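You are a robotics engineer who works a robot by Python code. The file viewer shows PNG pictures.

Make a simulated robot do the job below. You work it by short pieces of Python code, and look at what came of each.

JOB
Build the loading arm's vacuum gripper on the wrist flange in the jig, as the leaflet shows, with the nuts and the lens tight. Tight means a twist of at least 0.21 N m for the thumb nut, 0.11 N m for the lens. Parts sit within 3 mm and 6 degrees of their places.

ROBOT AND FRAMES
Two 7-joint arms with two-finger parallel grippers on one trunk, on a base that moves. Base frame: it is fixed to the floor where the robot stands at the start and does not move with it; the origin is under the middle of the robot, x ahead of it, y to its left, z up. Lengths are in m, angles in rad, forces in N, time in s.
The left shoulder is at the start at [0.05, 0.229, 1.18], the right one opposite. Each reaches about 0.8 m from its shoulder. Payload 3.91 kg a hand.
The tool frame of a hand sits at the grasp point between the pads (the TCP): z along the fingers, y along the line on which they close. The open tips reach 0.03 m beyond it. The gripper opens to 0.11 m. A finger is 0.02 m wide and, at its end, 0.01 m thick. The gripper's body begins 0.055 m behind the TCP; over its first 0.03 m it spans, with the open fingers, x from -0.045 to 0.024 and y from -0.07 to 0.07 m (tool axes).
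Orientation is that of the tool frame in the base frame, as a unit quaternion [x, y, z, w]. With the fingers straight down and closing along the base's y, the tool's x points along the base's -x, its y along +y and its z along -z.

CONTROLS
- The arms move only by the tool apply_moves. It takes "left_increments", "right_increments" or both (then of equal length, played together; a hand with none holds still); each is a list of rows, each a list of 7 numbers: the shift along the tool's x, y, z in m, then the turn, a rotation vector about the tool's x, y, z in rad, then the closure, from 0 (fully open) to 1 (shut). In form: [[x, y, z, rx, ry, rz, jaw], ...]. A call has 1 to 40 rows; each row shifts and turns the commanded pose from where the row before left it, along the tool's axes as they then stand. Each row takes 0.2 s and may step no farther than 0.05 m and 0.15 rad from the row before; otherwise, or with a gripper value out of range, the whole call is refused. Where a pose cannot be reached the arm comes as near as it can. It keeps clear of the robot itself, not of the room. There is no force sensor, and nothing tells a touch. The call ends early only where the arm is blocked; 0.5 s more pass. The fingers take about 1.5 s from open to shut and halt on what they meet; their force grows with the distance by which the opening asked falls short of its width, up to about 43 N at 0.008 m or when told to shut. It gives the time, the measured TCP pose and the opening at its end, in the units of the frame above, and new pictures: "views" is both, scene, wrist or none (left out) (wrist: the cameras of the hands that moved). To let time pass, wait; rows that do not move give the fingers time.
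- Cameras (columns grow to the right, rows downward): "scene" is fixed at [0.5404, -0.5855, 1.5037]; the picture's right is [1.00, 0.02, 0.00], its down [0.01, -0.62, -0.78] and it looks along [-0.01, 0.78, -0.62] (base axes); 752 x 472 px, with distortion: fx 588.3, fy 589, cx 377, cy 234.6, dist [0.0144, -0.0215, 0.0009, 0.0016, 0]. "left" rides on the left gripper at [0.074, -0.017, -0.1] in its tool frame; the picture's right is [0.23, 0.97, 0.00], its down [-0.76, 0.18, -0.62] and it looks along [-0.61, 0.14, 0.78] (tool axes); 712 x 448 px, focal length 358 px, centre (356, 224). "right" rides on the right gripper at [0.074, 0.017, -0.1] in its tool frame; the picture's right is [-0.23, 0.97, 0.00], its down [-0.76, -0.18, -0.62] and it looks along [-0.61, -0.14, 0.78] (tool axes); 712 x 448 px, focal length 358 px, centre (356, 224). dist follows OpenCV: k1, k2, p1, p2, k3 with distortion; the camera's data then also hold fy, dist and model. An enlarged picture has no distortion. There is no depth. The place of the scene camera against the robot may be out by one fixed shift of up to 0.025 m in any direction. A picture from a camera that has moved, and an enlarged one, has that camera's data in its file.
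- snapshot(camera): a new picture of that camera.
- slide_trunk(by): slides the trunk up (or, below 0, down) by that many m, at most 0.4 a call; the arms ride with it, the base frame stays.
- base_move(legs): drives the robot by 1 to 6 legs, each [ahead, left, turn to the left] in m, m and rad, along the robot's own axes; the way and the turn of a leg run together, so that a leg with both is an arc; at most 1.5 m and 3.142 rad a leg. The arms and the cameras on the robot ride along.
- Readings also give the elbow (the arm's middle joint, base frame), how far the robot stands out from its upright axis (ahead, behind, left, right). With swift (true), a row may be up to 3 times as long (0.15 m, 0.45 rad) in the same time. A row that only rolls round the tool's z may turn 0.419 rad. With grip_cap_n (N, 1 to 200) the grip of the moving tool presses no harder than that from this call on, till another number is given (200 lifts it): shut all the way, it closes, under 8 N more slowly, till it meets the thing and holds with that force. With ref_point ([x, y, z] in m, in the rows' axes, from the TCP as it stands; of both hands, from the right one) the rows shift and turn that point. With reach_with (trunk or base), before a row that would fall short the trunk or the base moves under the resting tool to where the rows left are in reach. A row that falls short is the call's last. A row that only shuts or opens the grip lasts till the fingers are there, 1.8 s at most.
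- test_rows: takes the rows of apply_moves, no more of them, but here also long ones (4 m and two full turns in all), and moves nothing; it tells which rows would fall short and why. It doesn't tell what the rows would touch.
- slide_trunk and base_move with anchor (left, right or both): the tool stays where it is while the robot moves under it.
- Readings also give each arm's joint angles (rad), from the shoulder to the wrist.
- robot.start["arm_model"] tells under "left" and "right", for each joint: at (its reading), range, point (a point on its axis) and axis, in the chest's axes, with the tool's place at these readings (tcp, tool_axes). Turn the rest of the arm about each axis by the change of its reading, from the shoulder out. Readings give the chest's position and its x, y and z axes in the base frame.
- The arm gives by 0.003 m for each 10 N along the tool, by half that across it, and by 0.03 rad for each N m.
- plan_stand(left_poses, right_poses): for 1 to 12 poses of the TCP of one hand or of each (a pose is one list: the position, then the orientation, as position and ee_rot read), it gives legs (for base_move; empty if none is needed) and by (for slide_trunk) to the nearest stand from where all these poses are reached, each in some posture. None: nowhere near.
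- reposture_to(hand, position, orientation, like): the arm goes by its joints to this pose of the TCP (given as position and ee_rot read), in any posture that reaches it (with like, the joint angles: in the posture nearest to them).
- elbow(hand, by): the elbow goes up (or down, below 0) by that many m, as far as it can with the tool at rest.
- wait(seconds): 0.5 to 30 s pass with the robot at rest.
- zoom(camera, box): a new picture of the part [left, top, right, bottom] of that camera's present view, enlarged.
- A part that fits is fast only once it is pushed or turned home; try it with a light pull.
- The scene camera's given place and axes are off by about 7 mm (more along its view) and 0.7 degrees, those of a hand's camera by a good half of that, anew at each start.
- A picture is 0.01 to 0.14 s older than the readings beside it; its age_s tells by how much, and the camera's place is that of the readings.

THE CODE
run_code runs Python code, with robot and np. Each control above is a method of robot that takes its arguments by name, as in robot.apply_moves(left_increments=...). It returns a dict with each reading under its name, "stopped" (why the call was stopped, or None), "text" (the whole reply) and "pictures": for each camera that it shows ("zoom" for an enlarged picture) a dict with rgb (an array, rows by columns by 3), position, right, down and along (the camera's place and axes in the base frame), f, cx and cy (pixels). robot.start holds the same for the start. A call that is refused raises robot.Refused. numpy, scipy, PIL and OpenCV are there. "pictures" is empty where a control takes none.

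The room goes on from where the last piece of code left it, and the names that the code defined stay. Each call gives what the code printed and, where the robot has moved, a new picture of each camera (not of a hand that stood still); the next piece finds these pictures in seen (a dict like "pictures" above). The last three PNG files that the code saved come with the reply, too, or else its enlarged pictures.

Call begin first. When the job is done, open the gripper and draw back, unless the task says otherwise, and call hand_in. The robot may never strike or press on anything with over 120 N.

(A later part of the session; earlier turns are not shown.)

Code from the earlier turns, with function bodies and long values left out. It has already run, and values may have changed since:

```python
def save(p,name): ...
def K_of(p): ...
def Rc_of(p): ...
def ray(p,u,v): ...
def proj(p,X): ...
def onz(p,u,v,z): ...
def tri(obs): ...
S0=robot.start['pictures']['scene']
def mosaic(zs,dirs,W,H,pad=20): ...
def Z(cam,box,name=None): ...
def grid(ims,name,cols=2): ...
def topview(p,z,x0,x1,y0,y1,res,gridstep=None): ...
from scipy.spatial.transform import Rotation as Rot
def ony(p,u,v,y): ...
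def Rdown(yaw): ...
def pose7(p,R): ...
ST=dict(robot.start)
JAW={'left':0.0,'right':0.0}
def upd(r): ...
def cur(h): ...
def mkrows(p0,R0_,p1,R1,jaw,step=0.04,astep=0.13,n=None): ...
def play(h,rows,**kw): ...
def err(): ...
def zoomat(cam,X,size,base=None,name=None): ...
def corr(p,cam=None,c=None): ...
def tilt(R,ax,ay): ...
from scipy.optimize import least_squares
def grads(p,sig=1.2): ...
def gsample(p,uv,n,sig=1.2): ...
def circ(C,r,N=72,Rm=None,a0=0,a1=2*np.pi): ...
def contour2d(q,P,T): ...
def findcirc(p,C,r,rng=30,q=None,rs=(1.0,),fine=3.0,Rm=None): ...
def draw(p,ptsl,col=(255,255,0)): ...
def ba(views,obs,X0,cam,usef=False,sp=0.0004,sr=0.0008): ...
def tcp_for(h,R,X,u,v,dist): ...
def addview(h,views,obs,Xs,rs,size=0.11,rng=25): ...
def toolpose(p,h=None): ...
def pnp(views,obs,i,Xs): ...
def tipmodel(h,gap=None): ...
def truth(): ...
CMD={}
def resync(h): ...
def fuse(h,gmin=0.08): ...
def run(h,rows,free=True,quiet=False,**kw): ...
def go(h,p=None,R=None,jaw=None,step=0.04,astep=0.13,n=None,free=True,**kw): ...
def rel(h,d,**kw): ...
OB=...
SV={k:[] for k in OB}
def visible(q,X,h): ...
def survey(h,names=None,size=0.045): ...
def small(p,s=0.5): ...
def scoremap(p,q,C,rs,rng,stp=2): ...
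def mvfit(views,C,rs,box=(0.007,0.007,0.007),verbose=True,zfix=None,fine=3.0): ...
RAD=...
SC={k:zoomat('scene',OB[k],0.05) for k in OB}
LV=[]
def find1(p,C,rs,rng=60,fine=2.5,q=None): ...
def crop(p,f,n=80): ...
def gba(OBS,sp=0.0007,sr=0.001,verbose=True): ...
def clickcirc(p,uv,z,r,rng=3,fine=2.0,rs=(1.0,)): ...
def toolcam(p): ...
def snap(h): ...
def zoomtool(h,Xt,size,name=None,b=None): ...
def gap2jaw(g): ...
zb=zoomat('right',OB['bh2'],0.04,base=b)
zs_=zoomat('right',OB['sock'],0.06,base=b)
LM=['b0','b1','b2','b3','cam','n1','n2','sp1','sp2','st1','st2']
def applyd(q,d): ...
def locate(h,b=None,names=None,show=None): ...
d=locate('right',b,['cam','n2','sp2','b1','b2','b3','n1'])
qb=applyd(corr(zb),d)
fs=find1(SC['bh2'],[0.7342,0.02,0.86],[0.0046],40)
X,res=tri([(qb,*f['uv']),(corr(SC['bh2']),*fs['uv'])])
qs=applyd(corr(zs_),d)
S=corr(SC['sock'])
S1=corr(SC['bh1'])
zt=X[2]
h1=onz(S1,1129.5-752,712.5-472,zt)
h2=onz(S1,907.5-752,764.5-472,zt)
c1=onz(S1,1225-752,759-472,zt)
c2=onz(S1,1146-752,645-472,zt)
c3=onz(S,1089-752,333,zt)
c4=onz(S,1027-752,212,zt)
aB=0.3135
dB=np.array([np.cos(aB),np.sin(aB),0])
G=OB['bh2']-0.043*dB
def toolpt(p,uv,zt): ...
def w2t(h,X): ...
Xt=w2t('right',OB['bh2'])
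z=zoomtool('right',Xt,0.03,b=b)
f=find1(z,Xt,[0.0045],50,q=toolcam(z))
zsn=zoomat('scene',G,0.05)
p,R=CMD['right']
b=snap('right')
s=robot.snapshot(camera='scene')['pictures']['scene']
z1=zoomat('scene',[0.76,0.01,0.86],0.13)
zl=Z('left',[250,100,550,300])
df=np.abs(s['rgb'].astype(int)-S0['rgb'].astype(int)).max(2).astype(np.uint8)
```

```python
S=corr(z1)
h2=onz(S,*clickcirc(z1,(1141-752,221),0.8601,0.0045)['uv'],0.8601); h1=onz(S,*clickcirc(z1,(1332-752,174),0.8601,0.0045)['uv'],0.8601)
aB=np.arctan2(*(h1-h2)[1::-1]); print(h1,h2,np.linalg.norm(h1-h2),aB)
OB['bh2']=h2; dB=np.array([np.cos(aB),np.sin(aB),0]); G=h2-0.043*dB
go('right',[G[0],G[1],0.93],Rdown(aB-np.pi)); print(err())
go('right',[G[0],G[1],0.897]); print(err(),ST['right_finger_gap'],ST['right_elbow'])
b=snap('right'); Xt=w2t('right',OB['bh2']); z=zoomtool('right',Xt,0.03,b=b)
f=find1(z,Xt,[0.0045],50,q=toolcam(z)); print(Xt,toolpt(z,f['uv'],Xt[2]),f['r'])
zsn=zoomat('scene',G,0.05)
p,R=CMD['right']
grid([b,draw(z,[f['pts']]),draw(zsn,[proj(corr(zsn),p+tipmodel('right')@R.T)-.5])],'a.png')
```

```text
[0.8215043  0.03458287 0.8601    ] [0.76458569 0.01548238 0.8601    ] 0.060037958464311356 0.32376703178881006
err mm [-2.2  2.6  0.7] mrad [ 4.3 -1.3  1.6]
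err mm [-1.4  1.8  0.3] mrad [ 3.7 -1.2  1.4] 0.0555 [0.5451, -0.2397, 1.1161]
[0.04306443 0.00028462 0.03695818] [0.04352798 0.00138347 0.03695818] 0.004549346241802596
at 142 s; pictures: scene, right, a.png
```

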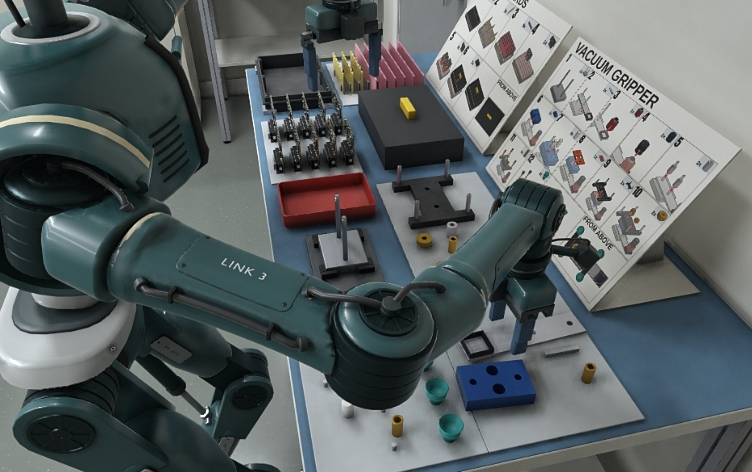

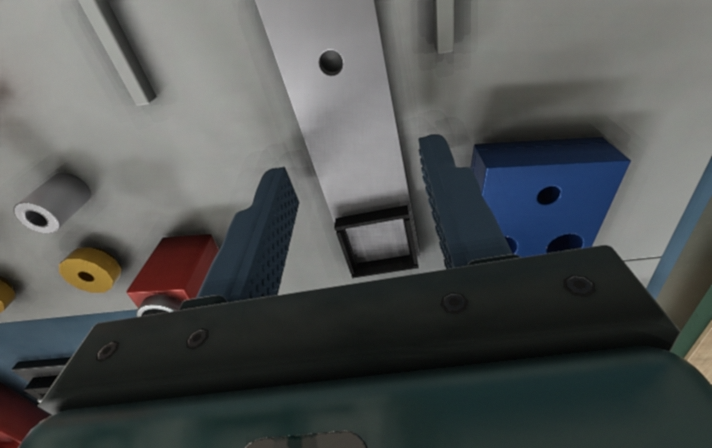

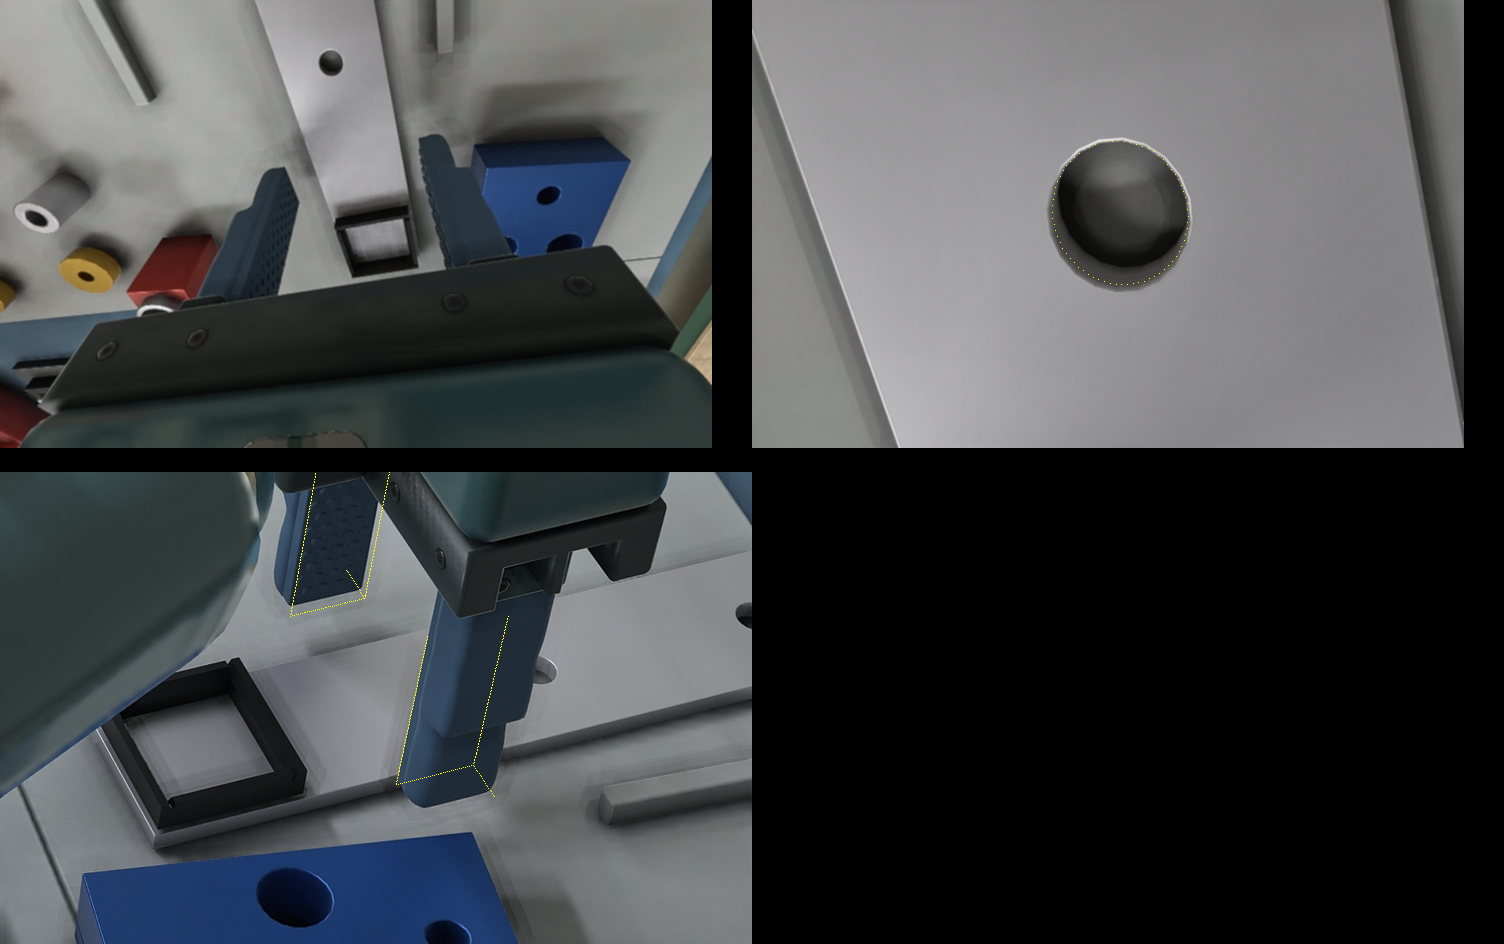

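```python
def relt(h,d,**kw): return rel(h,CMD[h][1]@np.array(d,float),**kw)
def grip(h,jaw,**kw):
    JAW[h]=jaw; return run(h,[[0,0,0,0,0,0,jaw]],free=False,**kw)
relt('right',[0,0.0014,0]); p=CMD['right'][0].copy(); p[2]=0.8850
go('right',p,n=2,free=False); print(err())
grip('right',1.0); print(ST['right_finger_gap'],err())
b0=snap('right'); Xt=np.array([0.0435,0,0.0255]); z0=zoomtool('right',Xt,0.03,b=b0)
f0=find1(z0,Xt,[0.0047],50,q=toolcam(z0)); print(toolpt(z0,f0['uv'],Xt[2]),f0['r'])
rel('right',[0,0,0.03],n=3); print(ST['right_finger_gap'],err())
b=snap('right'); z=zoomtool('right',Xt,0.03,b=b)
f=find1(z,Xt,[0.0047],50,q=toolcam(z)); print(toolpt(z,f['uv'],Xt[2]),f['r'])
zsn=zoomat('scene',G+[0.01,0,0.03],0.12)
grid([draw(z0,[f0['pts']]),draw(z,[f['pts']]),b,zsn],'a.png')
```

```text
err mm [-0.9  1.  -0.2] mrad [-5.2 -0.2  1.1]
0.0391 err mm [-0.8  0.6 -0.1] mrad [-5.2 -0.2  1.1]
[4.27743547e-02 4.30662129e-05 2.55000000e-02] 0.0047327096135876354
0.0391 err mm [-1.1 -0.4  0.1] mrad [-3.3  0.1  1.1]
[4.27514391e-02 4.03656686e-05 2.55000000e-02] 0.004749277453968435
at 145 s; pictures: scene, right, a.png
```

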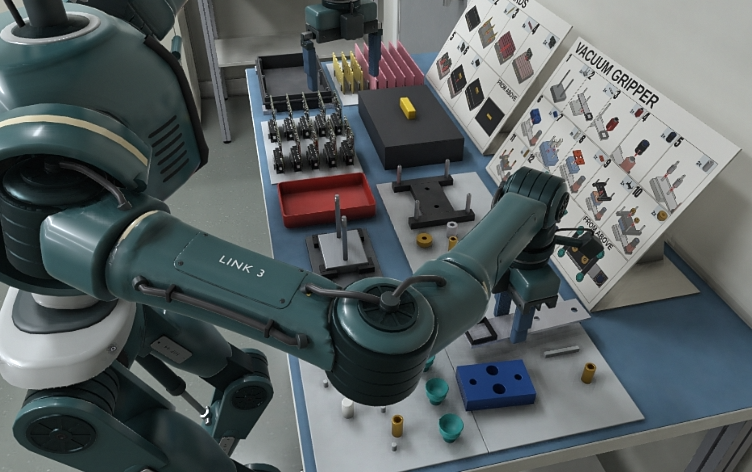

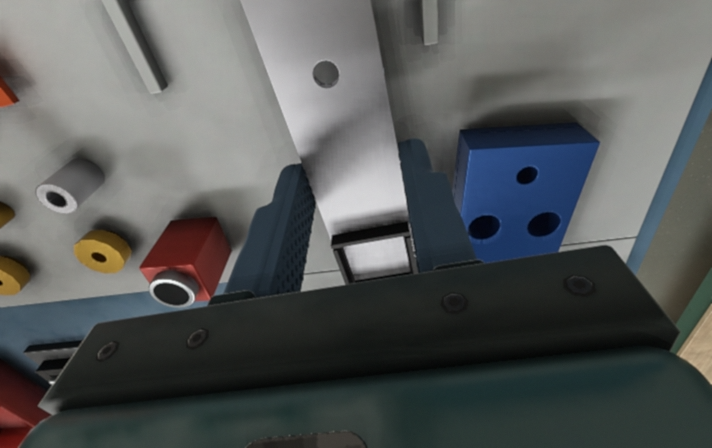

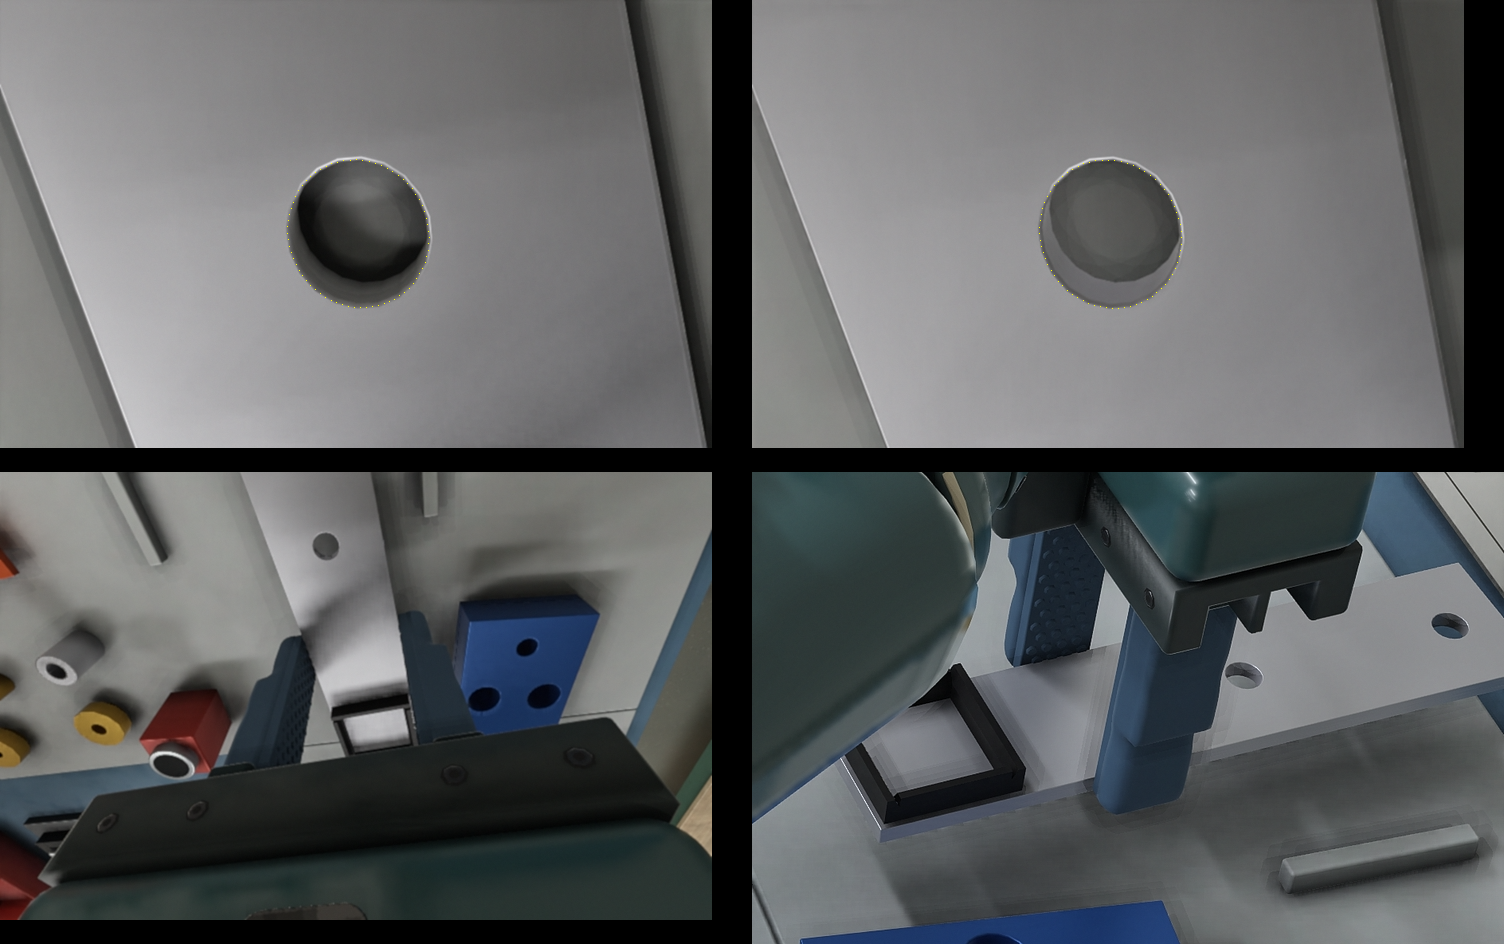

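```python
Hb=np.array([0.04275,0.00004,0.0255])
dS=OB['st1']-OB['st2']; dS[2]=0; dS/=np.linalg.norm(dS); aS=np.arctan2(dS[1],dS[0]); nS=np.array([dS[1],-dS[0],0]); print(aS,dS,nS)
p=CMD['right'][0].copy(); p[2]=1.04; go('right',p,step=0.03)
T=OB['st2']-Hb[0]*dS
go('right',[T[0],T[1],1.04],Rdown(aS-np.pi),step=0.025,astep=0.1); print(err(),ST['right_finger_gap'],ST['right_joint angles'])
go('right',[T[0],T[1],0.999],step=0.015); print(err())
b=snap('right'); z=zoomtool('right',Hb,0.03,b=b)
f=find1(z,Hb,[0.0047],50,q=toolcam(z)); print(toolpt(z,f['uv'],Hb[2]),f['r'])
zsn=zoomat('scene',(OB['st1']+OB['st2'])/2,0.1); zl=zoomat('left',OB['st1'],0.06)
grid([draw(z,[f['pts']]),b,zsn,zl],'a.png')
```

```text
1.823588660390398 [-0.25010852  0.96821781  0.        ] [0.96821781 0.25010852 0.        ]
err mm [-2.  -1.9 -2.6] mrad [ 0.   0.  -1.8] 0.0391 [1.531, 0.396, -1.365, 2.025, -1.52, 1.758, 0.054]
err mm [ 0.4 -0.8 -1.8] mrad [-0.4  2.8 -3.2]
[0.04282409 0.00013771 0.0255    ] 0.0046413200443276275
at 151 s; pictures: scene, right, a.png
```

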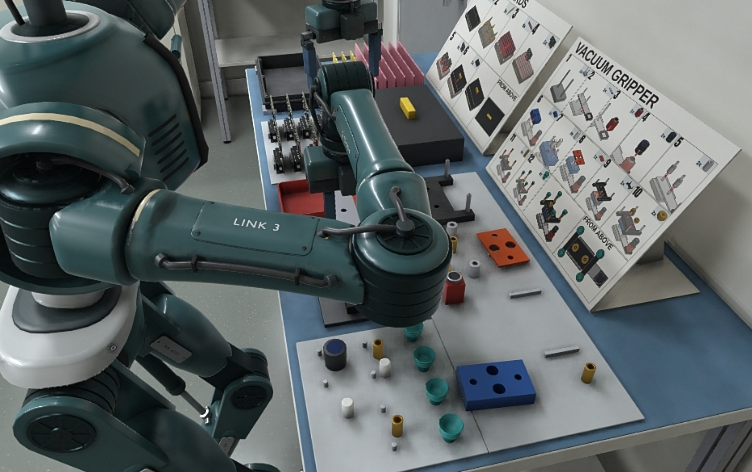

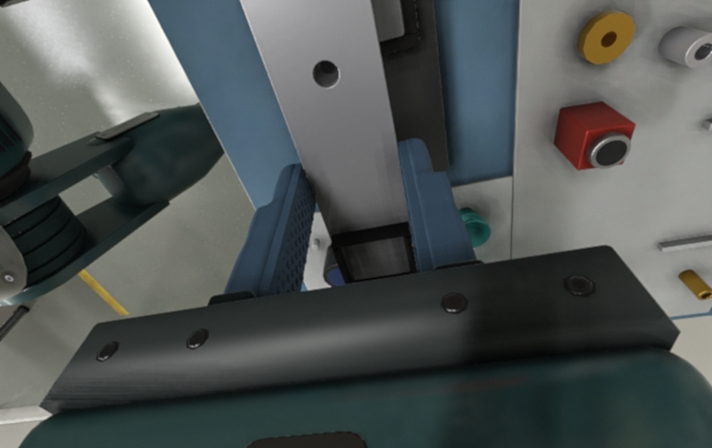

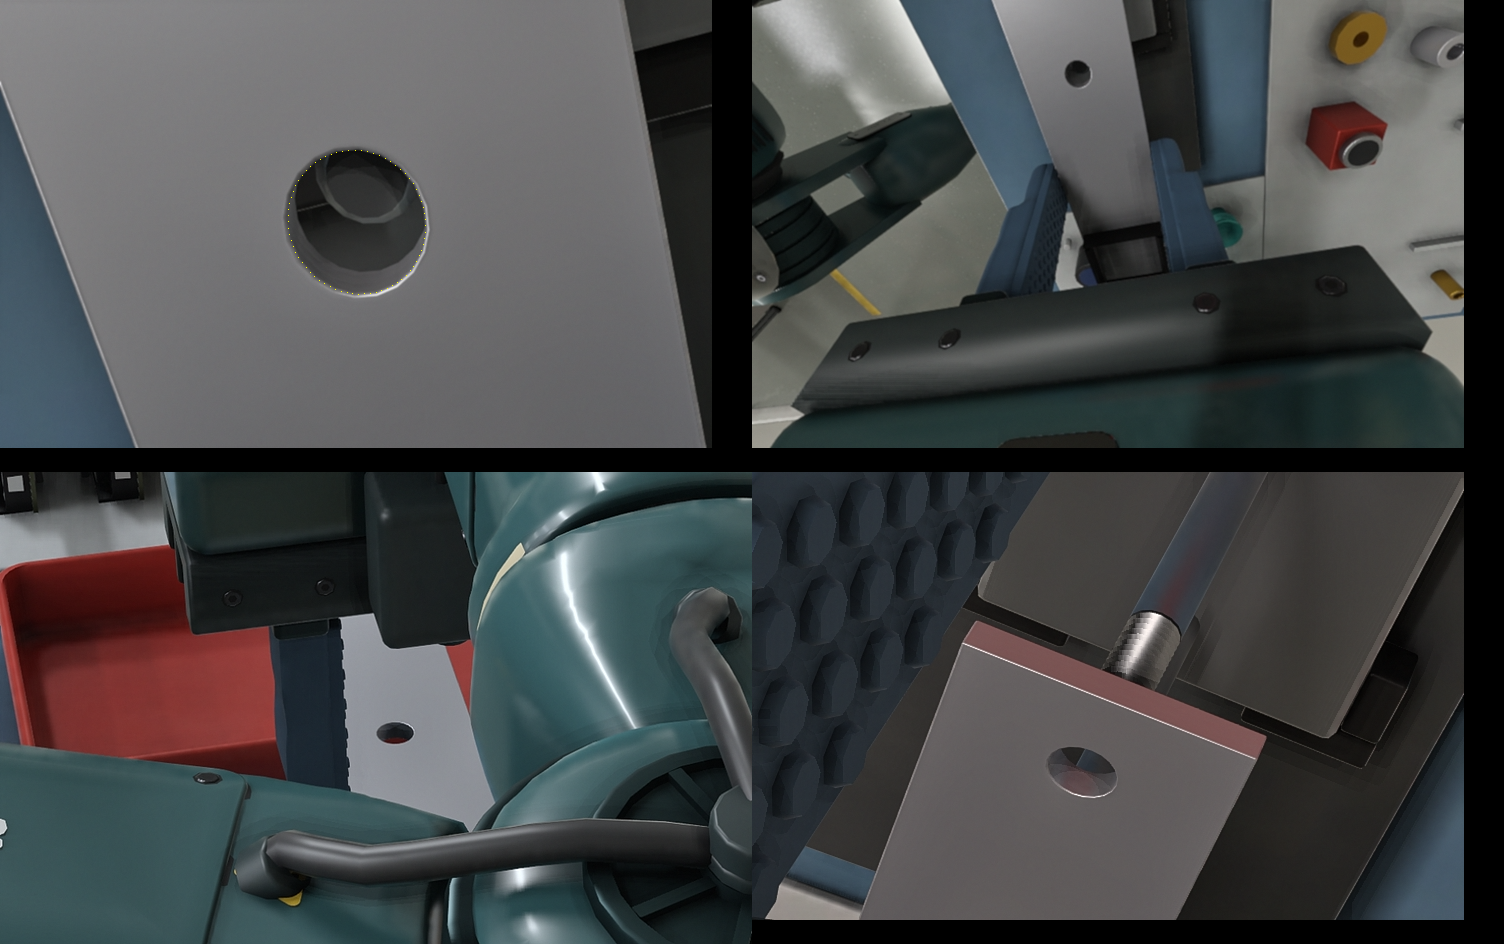

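```python
def truetool(b,d):
    h=b['cam']; q=applyd(corr(b),d); qt=toolcam(b)
    R=Rc_of(q).T@Rc_of(qt); return q['position']-R@qt['position'],R
def findline(p,q,A,B,rng=14,N=60,sig=1.2):
    """edge near segment A-B (same z); returns two refined points on that plane and the picture points"""
    A=np.array(A,float);B=np.array(B,float); P=A+(B-A)*np.linspace(0,1,N)[:,None]; T=np.tile((B-A)/np.linalg.norm(B-A),(N,1))
    uv,n=contour2d(q,P,T); H,W=p['rgb'].shape[:2]
    ok=(uv[:,0]>3)&(uv[:,0]<W-4)&(uv[:,1]>3)&(uv[:,1]<H-4); uv=uv[ok];n=n[ok]
    t=np.linalg.norm(uv-uv[0],axis=1); t/=t[-1]
    g=np.arange(-rng,rng+.01,0.5); a,b_=[x.ravel() for x in np.meshgrid(g,g)]
    off=a[:,None]*(1-t)+b_[:,None]*t
    k=np.sqrt(gsample(p,uv[None]+off[...,None]*n[None],n[None],sig)).mean(1).argmax()
    cu=uv+off[k][:,None]*n; ss=np.arange(-1.5,1.51,0.1)
    G=gsample(p,cu[:,None]+ss[None,:,None]*n[:,None],n[:,None],sig); e=ss[G.argmax(1)]
    x=least_squares(lambda y:y[0]*(1-t)+y[1]*t-e,[0,0],loss='soft_l1',f_scale=0.3).x
    cu=cu+(x[0]*(1-t)+x[1]*t)[:,None]*n
    return onz(q,*(cu[0]+.5),A[2]),onz(q,*(cu[-1]+.5),A[2]),cu
d=locate('right',b,['cam','n2','sp2']); pT,RT=truetool(b,d); print('true',pT,(Rot.from_matrix(RT@CMD['right'][1].T).as_rotvec()*1e3).round(1),CMD['right'][0])
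s2=RT.T@(OB['st2']-pT); s1=RT.T@(OB['st1']-pT); print('studs in tool',s2,s1)
qt=toolcam(z); print(proj(qt,s2))
fs=findcirc(z,s2,0.003,rng=16,q=qt); print('stud seen',toolpt(z,fs['uv'],s2[2]),fs['r'])
z2=zoomtool('right',[0.032,0,0.0255],0.06,b=b); q2=toolcam(z2); L=[]
for s in(-1,1):
    A,B,cu=findline(z2,q2,[0.012,s*0.02,0.0255],[0.06,s*0.02,0.0255],rng=8); L.append(cu); print(A.round(4),B.round(4),(B-A)[1]/(B-A)[0])
fsn=clickcirc(zsn,(395,733-472),pT[2]-0.0255,0.0046); print('far hole scene',onz(corr(zsn),*fsn['uv'],pT[2]-0.0255),pT+RT@(Hb+[0.06,0,0]),OB['st1'])
grid([draw(z,[fs['pts']]),draw(z2,L)],'a.png')
```

```text
locate [-0.4  0.9  0.2  3.2  0.4  1. ] {'cam': 0.4, 'n2': 0.4, 'sp2': 0.4}
true [0.49531479 0.11097151 0.99747507] [-4.   1.7 -1.1] [0.49507371 0.1107465  0.998856  ]
studs in tool [ 0.04278972 -0.00026035  0.03677143] [ 0.10282333 -0.00035031  0.03691088]
[363.96186426 179.18713756]
stud seen [ 0.04188405 -0.00070027  0.03677143] 0.002968930817295079
[ 0.0119 -0.0201  0.0255] [ 0.0599 -0.02    0.0255] 0.0016457779251255816
[0.0119 0.0203 0.0255] [0.0534 0.0203 0.0255] 0.0005694922640177133
far hole scene [0.48448394 0.1536117  0.97197507] [0.46975641 0.21040004 0.97161873] [0.46933848 0.21032759 0.96020882]
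at 151 s; pictures: a.png
```

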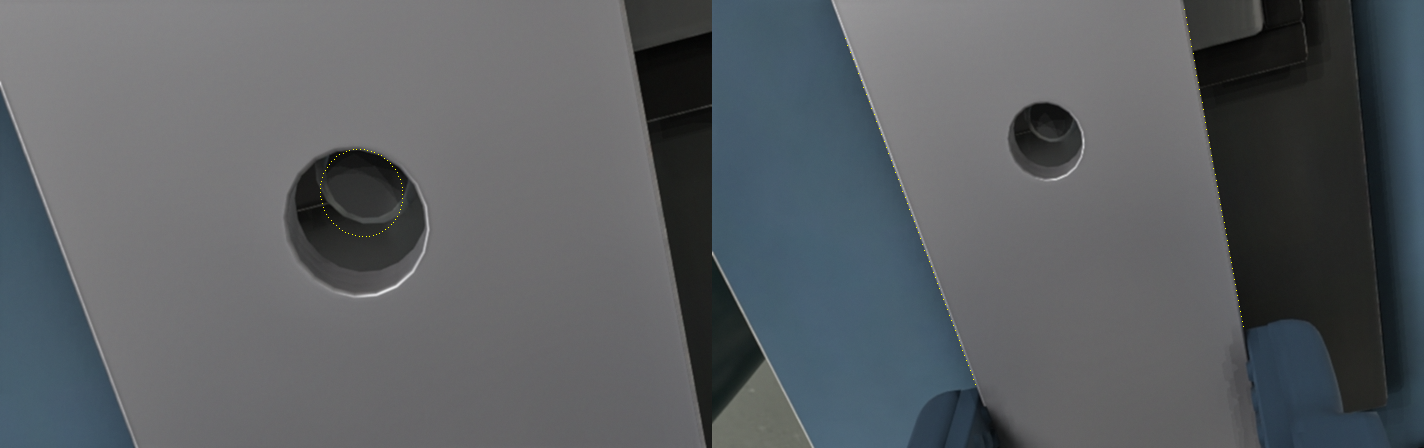

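```python
rel('right',[0,0,-0.015],step=0.003,free=False); print(err())
b=snap('right'); z=zoomtool('right',Hb,0.03,b=b)
zl=zoomat('left',OB['st1'],0.06)
grid([z,zl],'a.png')
```

```text
err mm [ 0.5 -0.5 -0.6] mrad [-1.6  1.  -3. ]
at 152 s; pictures: scene, right, a.png
```

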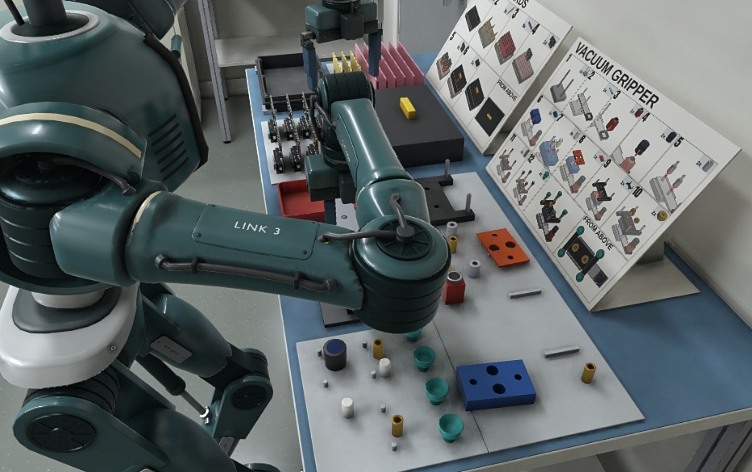

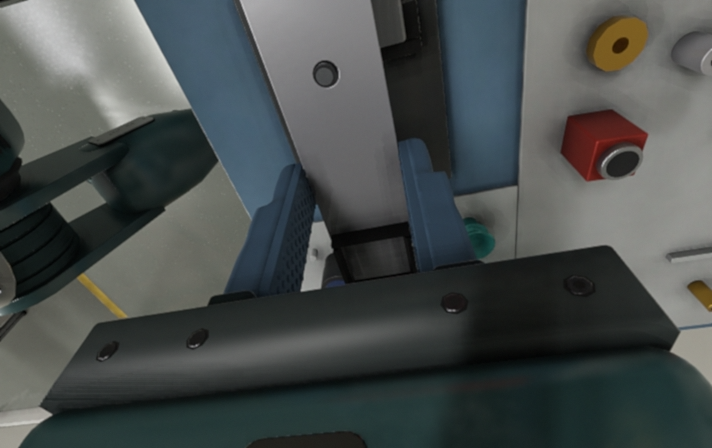

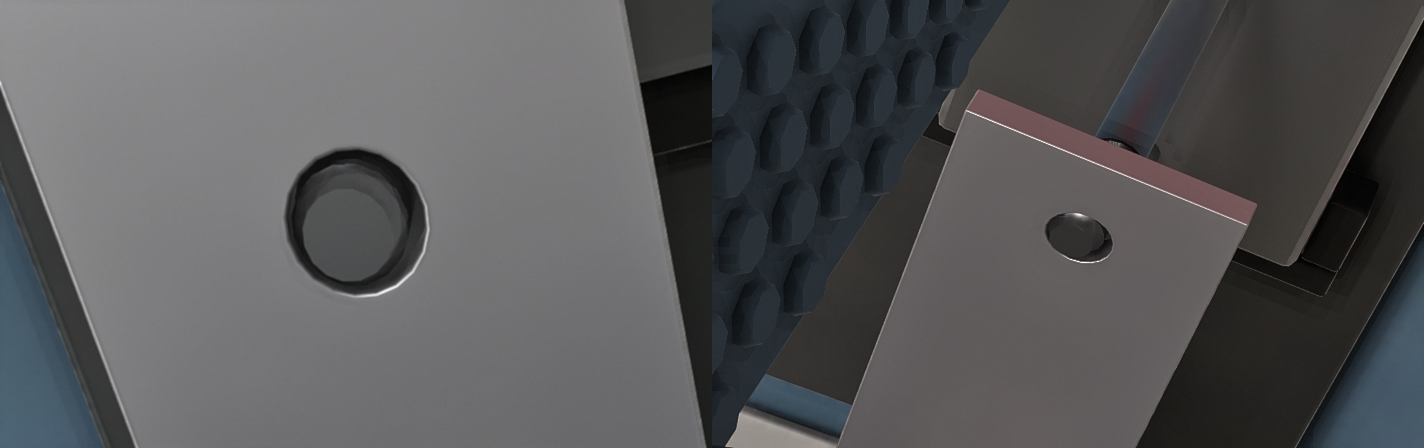

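```python
def descend(h,z,chunk=0.012,step=0.004,lim=0.0025,verbose=True):
    out=[]
    while CMD[h][0][2]>z+1e-6:
        dz=min(chunk,CMD[h][0][2]-z); rel(h,[0,0,-dz],step=step,free=False)
        e=ST['err']; out.append((round(float(CMD[h][0][2]),4),*[float(x) for x in (e[0]*1e3).round(1)]))
        if e[0][2]>lim: print('LAG',err()); break
    if verbose: print(out)
    return ST['err'][0][2]<=lim
if descend('right',0.912): descend('right',0.9045,chunk=0.004,step=0.002)
print(err())
b=snap('right'); d=locate('right',b,['cam']); print(truetool(b,d)[0])
zl=zoomat('left',OB['st1']*[1,1,0]+[0,0,0.88],0.08); zsn=zoomat('scene',[0.5,0.08,0.88],0.1)
grid([zl,zsn],'a.png')
```

```text
[(0.9719, 0.5, -0.2, -1.5), (0.9599, 0.9, -0.6, -1.2), (0.9479, 0.5, -0.1, -0.2), (0.9359, -0.4, -0.7, -0.8), (0.9239, -0.4, -1.0, -1.0), (0.912, 0.5, -0.5, -0.2)]
[(0.908, -0.3, -0.9, -0.9), (0.9045, -0.1, 0.6, -0.3)]
err mm [-0.1  0.6 -0.3] mrad [-0.3  2.6 -1.4]
code11:39: RuntimeWarning: divide by zero encountered in divide
  k=G.argmax(1); ok=(k>0)&(k<len(ss)-1); w=np.sqrt(np.minimum(G.max(1)/np.median(G.max(1)),1))*ok
code11:39: RuntimeWarning: invalid value encountered in divide
  k=G.argmax(1); ok=(k>0)&(k<len(ss)-1); w=np.sqrt(np.minimum(G.max(1)/np.median(G.max(1)),1))*ok
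Traceback (most recent call last):
  File "code38", line 11, in <module>
    b=snap('right'); d=locate('right',b,['cam']); print(truetool(b,d)[0])
                       ~~~~~~^^^^^^^^^^^^^^^^^^^
  File "code30", line 10, in locate
    z=zoomat(h,OB[k],0.03,base=b); f=find1(z,OB[k],RAD[k],40); ob.append((k,corr(z),f['uv'])); ims.append(crop(z,f))
                                     ~~~~~^^^^^^^^^^^^^^^^^^^
  File "code24", line 4, in find1
    return findcirc(p,C,rs[0],rng=2,q=q2,fine=fine)
  File "code11", line 41, in findcirc
    dx=least_squares(lambda y:(A@y-e)*w,np.zeros(3),loss='soft_l1',f_scale=0.4).x
       ~~~~~~~~~~~~~^^^^^^^^^^^^^^^^^^^^^^^^^^^^^^^^^^^^^^^^^^^^^^^^^^^^^^^^^^^
ValueError: Residuals are not finite in the initial point.
at 160 s; pictures: scene, right, 543_zoom.png
```

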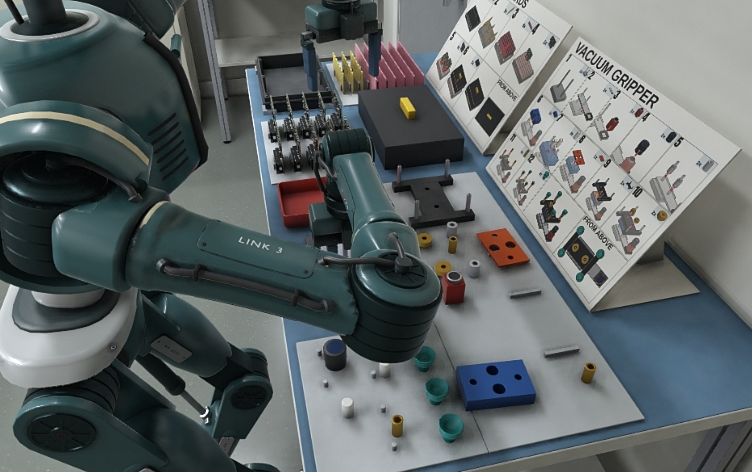

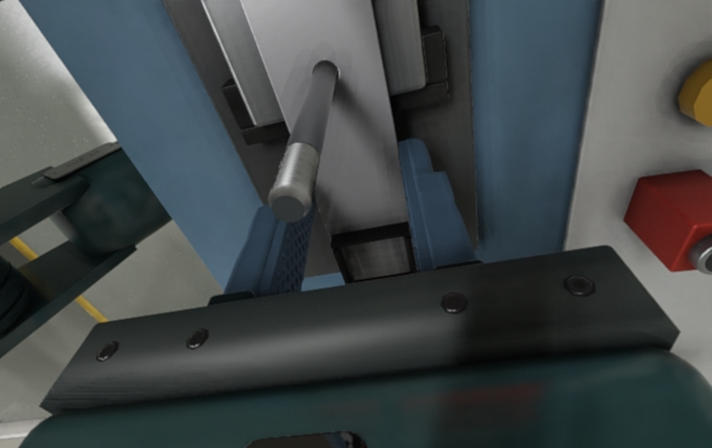

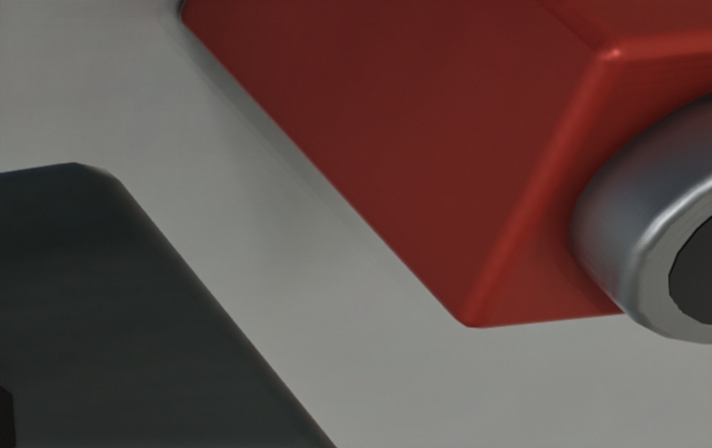

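```python
zl=zoomat('left',OB['st1']*[1,1,0]+[0,0,0.88],0.06)
grip('right',gap2jaw(0.056)); print(ST['right_finger_gap'])
zl2=zoomat('left',OB['st1']*[1,1,0]+[0,0,0.88],0.06)
rel('right',[0,0,0.04],step=0.015); rel('right',[0,0,0.085])
b=snap('right')
SK=OB['st2']-0.09*dS; SK[2]=0.888
zk=zoomat('right',SK,0.06,base=b)
grid([zl,zl2,b,zk],'a.png')
```

```text
0.0561
at 163 s; pictures: scene, right, a.png
```

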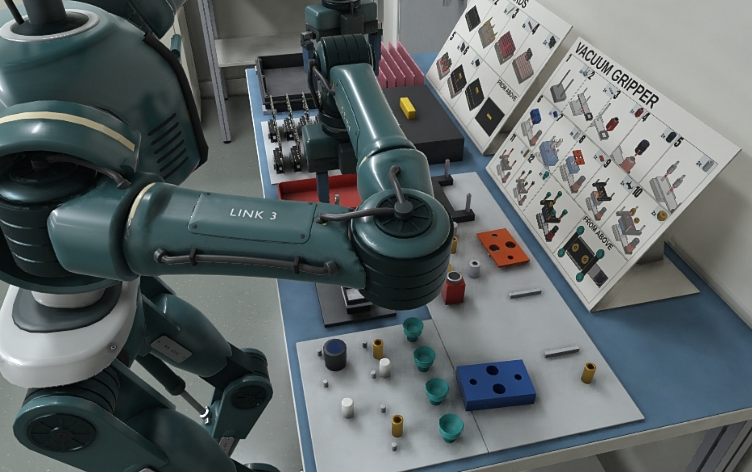

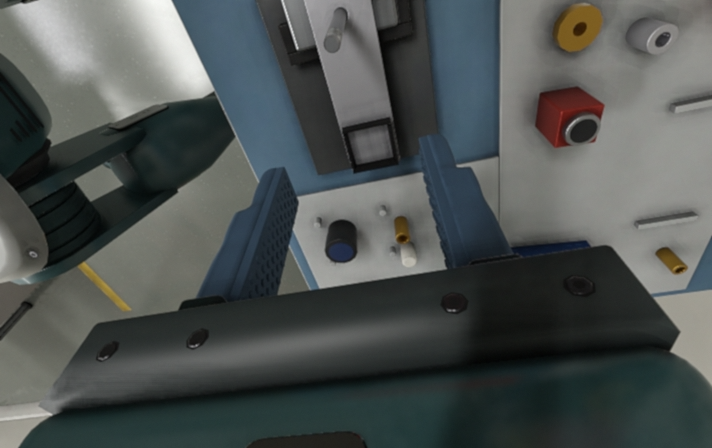

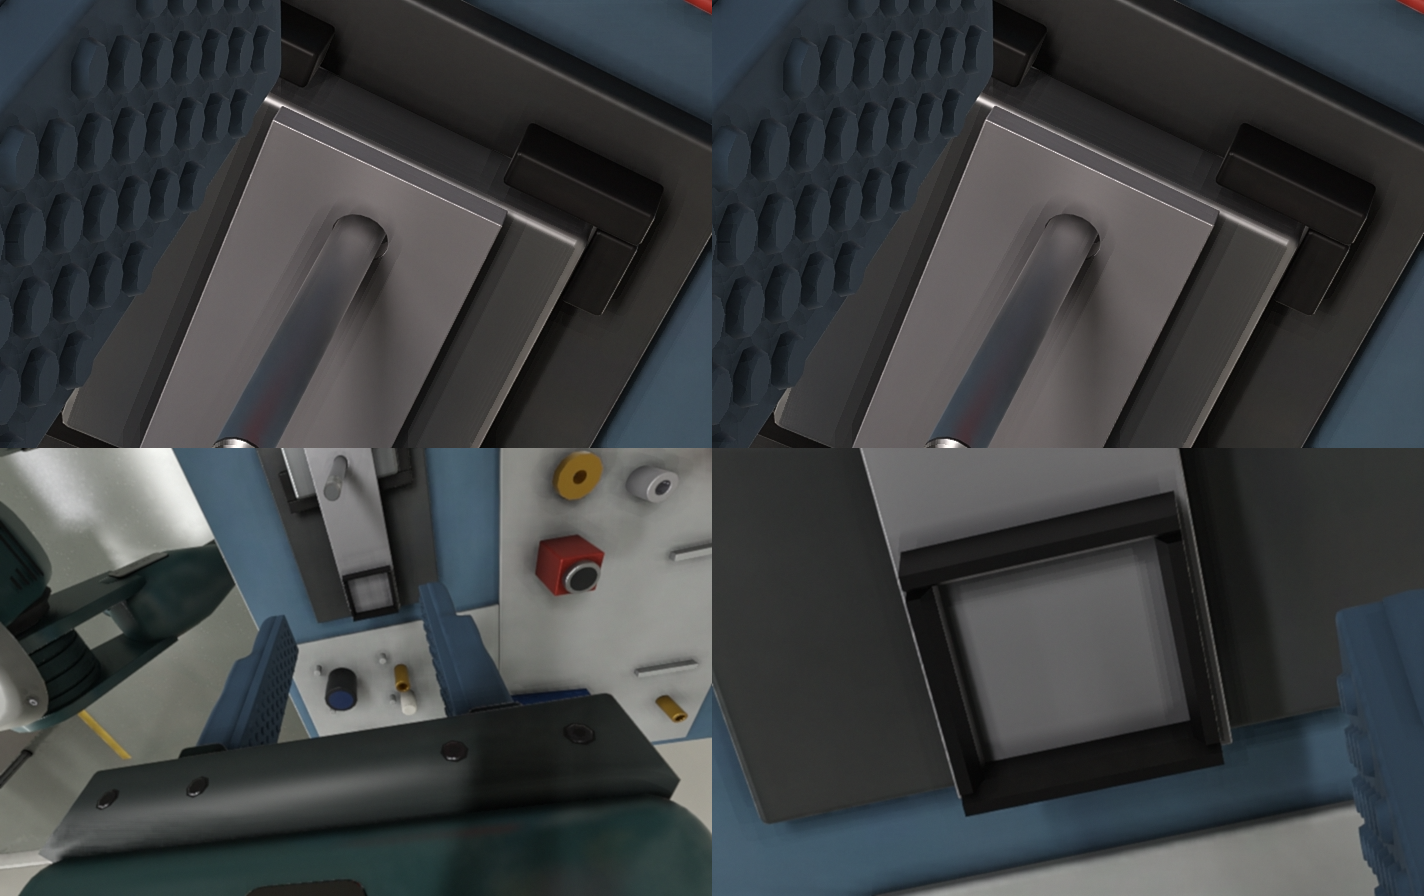

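```python
d=locate('right',b,['cam','n2','sp2','st2'])
qk=applyd(corr(zk),d)
def uvS(X): 
    D=np.asarray(X)-OB['st2']; return np.array([D@nS,D@dS,X[2]])
def fromS(u,v,z): 
    X=OB['st2']+u*nS+v*dS; X[2]=z; return X
for uv in [(967-712,815-448),(1224-712,763-448),(900-712,575-448),(1178-712,517-448)]: print('top',uvS(onz(qk,*uv,0.888)).round(4))
for uv in [(990-712,761-448),(1189-712,721-448),(902-712,551-448),(1174-712,492-448)]: print('floor',uvS(onz(qk,*uv,0.880)).round(4))
zc=zoomat('right',OB['cam']-[0,0,0.02],0.06,base=b); qc=applyd(corr(zc),d)
grid([zc,SC['cam'],SV['cam'][0],LV[3]['cam']],'a.png')
```

```text
locate [ 0.1 -0.1 -0.6  0.1 -2.5  2.2] {'cam': 0.8, 'n2': 0.2, 'sp2': 0.3, 'st2': 0.2}
top [-0.0177 -0.1084  0.888 ]
top [ 0.0189 -0.1085  0.888 ]
top [-0.0176 -0.0715  0.888 ]
top [ 0.019  -0.0721  0.888 ]
floor [-0.0136 -0.1051  0.88  ]
floor [ 0.0151 -0.1053  0.88  ]
floor [-0.0177 -0.0717  0.88  ]
floor [ 0.019 -0.072  0.88 ]
at 163 s; pictures: a.png
```

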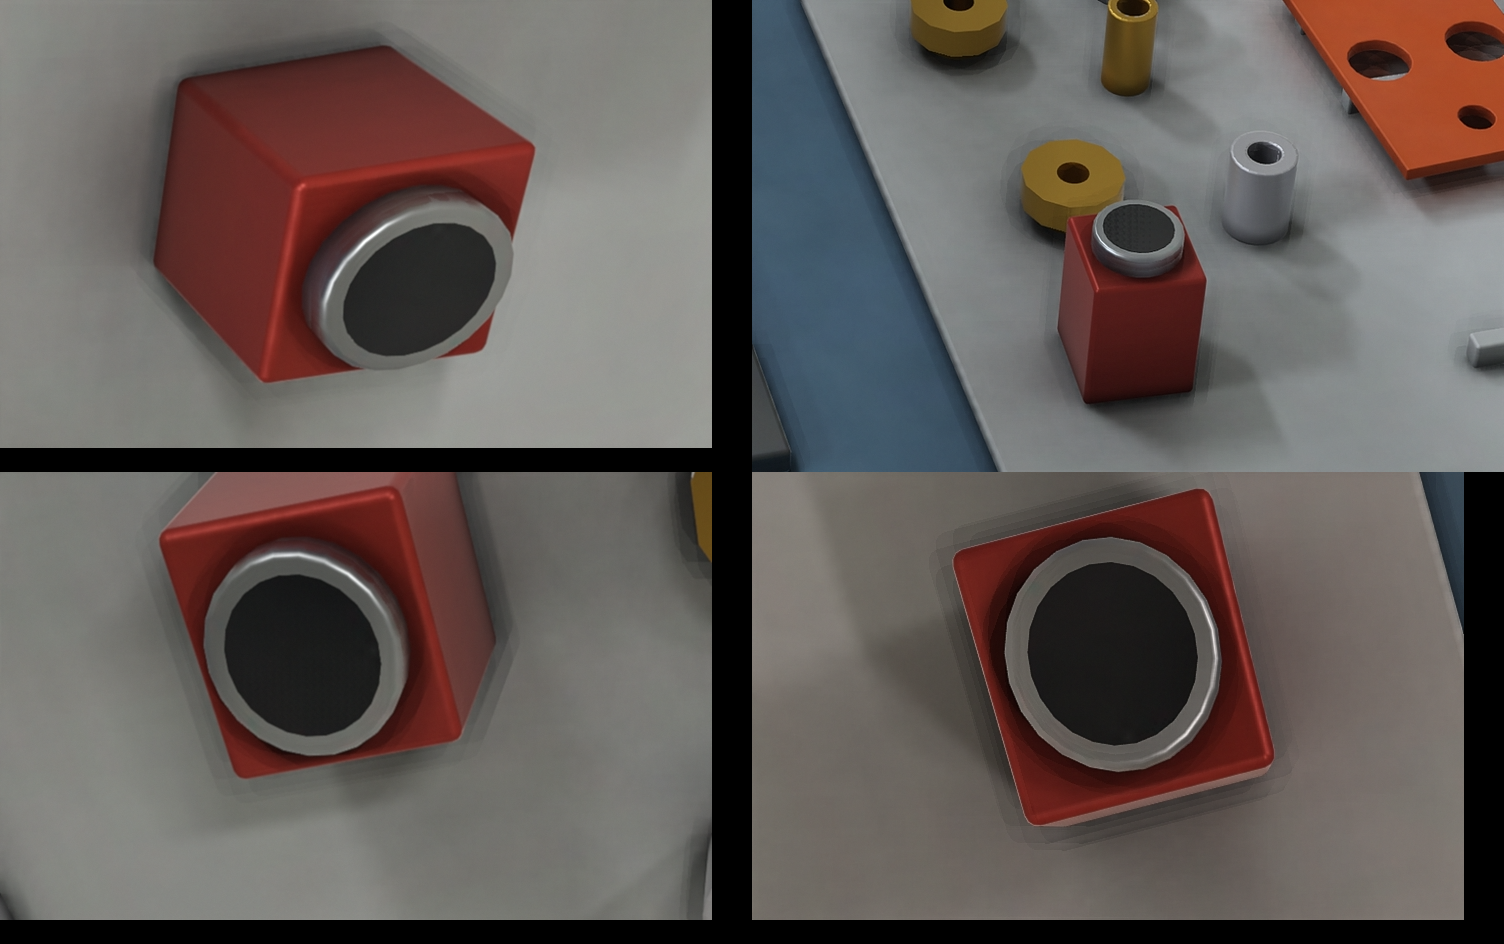

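```python
SK=fromS(0.0006,-0.0901,0.880)
cs=np.array([onz(qc,*uv,0.895) for uv in [(297,181),(537,146),(484,352),(262,384)]]); print(cs.round(4),cs.mean(0))
e=np.roll(cs,-1,0)-cs; print(np.linalg.norm(e,axis=1),(np.arctan2(e[:,1],e[:,0])+0.5)%(np.pi/2)-0.5)
ql=corr(LV[3]['cam']); cs=np.array([onz(ql,*uv,0.895) for uv in [(951-752,552-472),(1211-752,487-472),(1276-752,765-472),(1030-752,829-472)]])
e=np.roll(cs,-1,0)-cs; print(np.linalg.norm(e,axis=1),(np.arctan2(e[:,1],e[:,0])+0.5)%(np.pi/2)-0.5)
```

```text
[[0.6363 0.0996 0.895 ]
 [0.6643 0.1046 0.895 ]
 [0.6696 0.077  0.895 ]
 [0.642  0.0718 0.895 ]] [0.65304879 0.08821847 0.895     ]
[0.02838611 0.0280682  0.02811501 0.02837042] [0.17719973 0.19078975 0.18777343 0.20025766]
[0.02860615 0.02849468 0.0283262  0.02877693] [0.1831429  0.1799605  0.19309011 0.18976902]
at 163 s; pictures: none, as the robot has not moved
```

```python
def seecirc(h,Xt,rs,rng=60,size=None,b=None,fine=2.5):
    Xt=np.array(Xt,float); z=zoomtool(h,Xt,size or max(0.03,max(rs)*3.2),b=b); q=toolcam(z)
    f=find1(z,Xt,rs,rng,q=q,fine=fine); X=onz(q,*f['uv'],Xt[2])
    f=findcirc(z,X,f['r'],rng=1,q=q,fine=fine); X=onz(q,*f['uv'],Xt[2])
    Xr=q['position']+(X-q['position'])*rs[0]/f['r']
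    print('  seen',(X*1e3).round(2),'r',round(f['r']*1e3,3),'by-size',(Xr*1e3).round(2),'q',round(f['score'],2),round(f['rms'],2),round(f['ok'],2))
    return X,Xr,draw(z,[f['pts']])
C=OB['cam']
go('right',[C[0],C[1],1.0],Rdown(0.188-np.pi/2),jaw=gap2jaw(0.046))
go('right',[C[0],C[1],0.945]); print(err())
b=snap('right'); d=locate('right',b,['cam','n2','sp2']); pT,RT=truetool(b,d); print('true-cmd',((pT-CMD['right'][0])*1e3).round(1),RT.T@(C-pT))
X,Xr,im=seecirc('right',RT.T@(C-pT),[0.0089],b=b)
grid([im,b],'a.png')
```

```text
err mm [ 1.1  1.1 -1.5] mrad [-2.7  2.2  1.6]
locate [-0.4 -0.1  0.6  0.3  0.3  0.9] {'cam': 0.3, 'n2': 0.5, 'sp2': 0.7}
true-cmd [ 1.1  0.9 -0.4] [-0.00065439 -0.00119328  0.04325039]
  seen [-0.63 -1.2  43.25] r 8.927 by-size [-0.39 -1.13 42.79] q 1.23 0.25 1.0
at 166 s; pictures: scene, right, a.png
```

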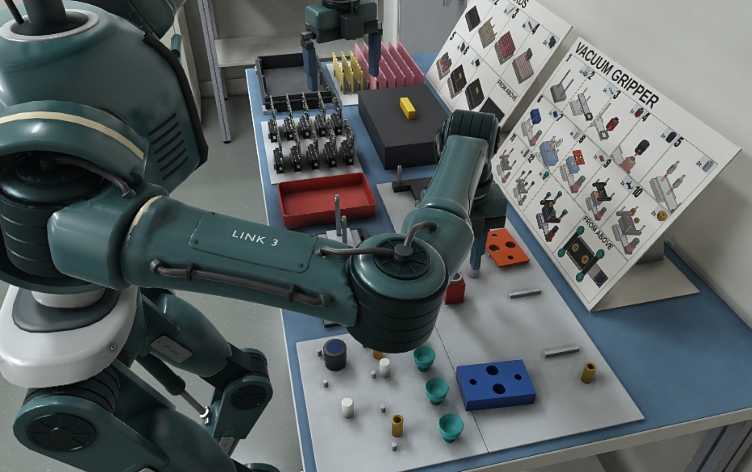

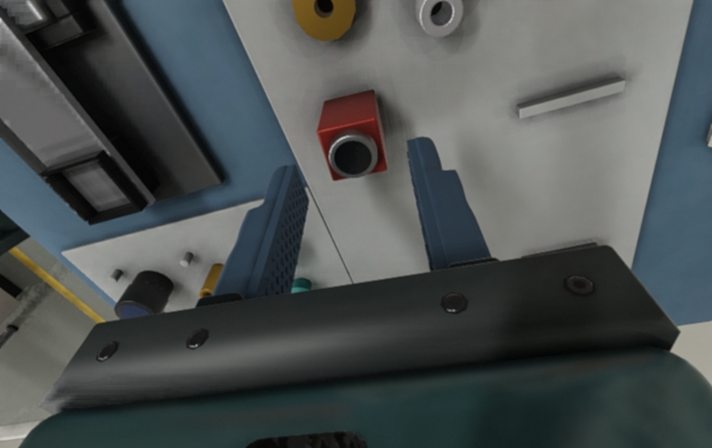

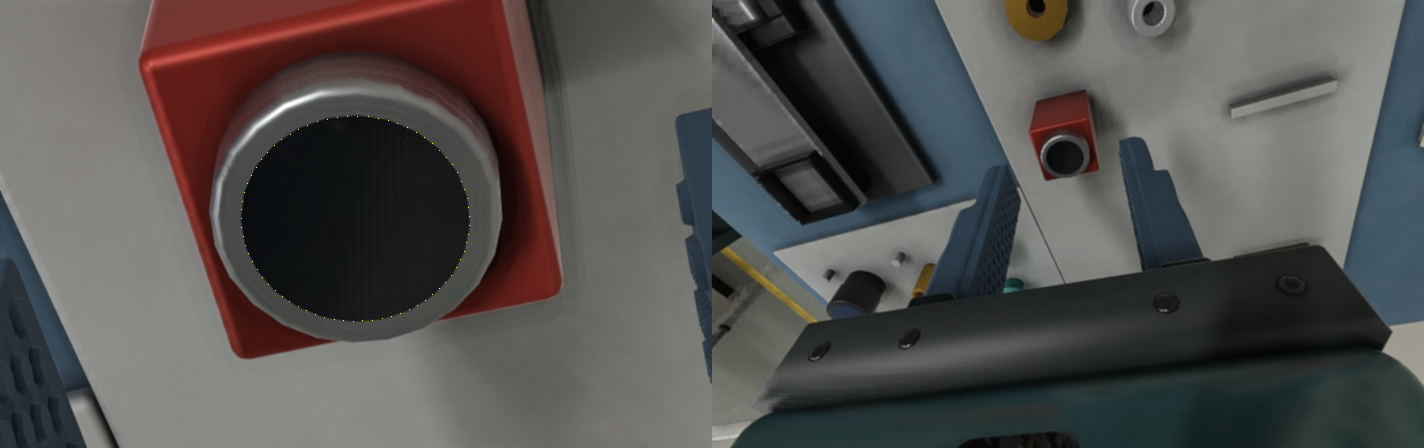

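```python
relt('right',[X[0],X[1],0]); descend('right',0.903,chunk=0.05,step=0.012)
X,Xr,im0=seecirc('right',[0,0,0.0015],[0.008927])
assert np.hypot(*X[:2])<0.004
grip('right',1.0); print(ST['right_finger_gap'],err())
rel('right',[0,0,0.04],n=3); print(ST['right_finger_gap'],err())
X,Hc,im=seecirc('right',Xr,[0.008927])
b=snap('right'); zz=zoomtool('right',[0.005,0,0.02],0.05,b=b); q=toolcam(zz)
A,B,cu=findline(zz,q,[Hc[0]+0.0145,-0.011,Hc[2]+0.0458],[Hc[0]+0.0145,0.011,Hc[2]+0.0458],rng=16); print(A,B)
grid([im0,im,draw(zz,[cu]),b],'a.png')
```

```text
[(0.903, -1.2, -0.8, -0.2)]
  seen [0.79 1.1  1.5 ] r 8.906 by-size [0.61 1.06 1.75] q 1.12 0.28 1.0
0.0281 err mm [-1.3 -0.7 -0.2] mrad [-2.3  1.9 -1.4]
0.0281 err mm [-0.5  0.3  0.5] mrad [-2.3  1.9 -1.4]
  seen [-0.3  -0.01  1.75] r 9.031 by-size [0.58 0.23 0.51] q 1.09 0.46 1.0
[ 0.01457686 -0.01099268  0.04630512] [0.01457038 0.01104785 0.04630512]
at 169 s; pictures: scene, right, a.png
```

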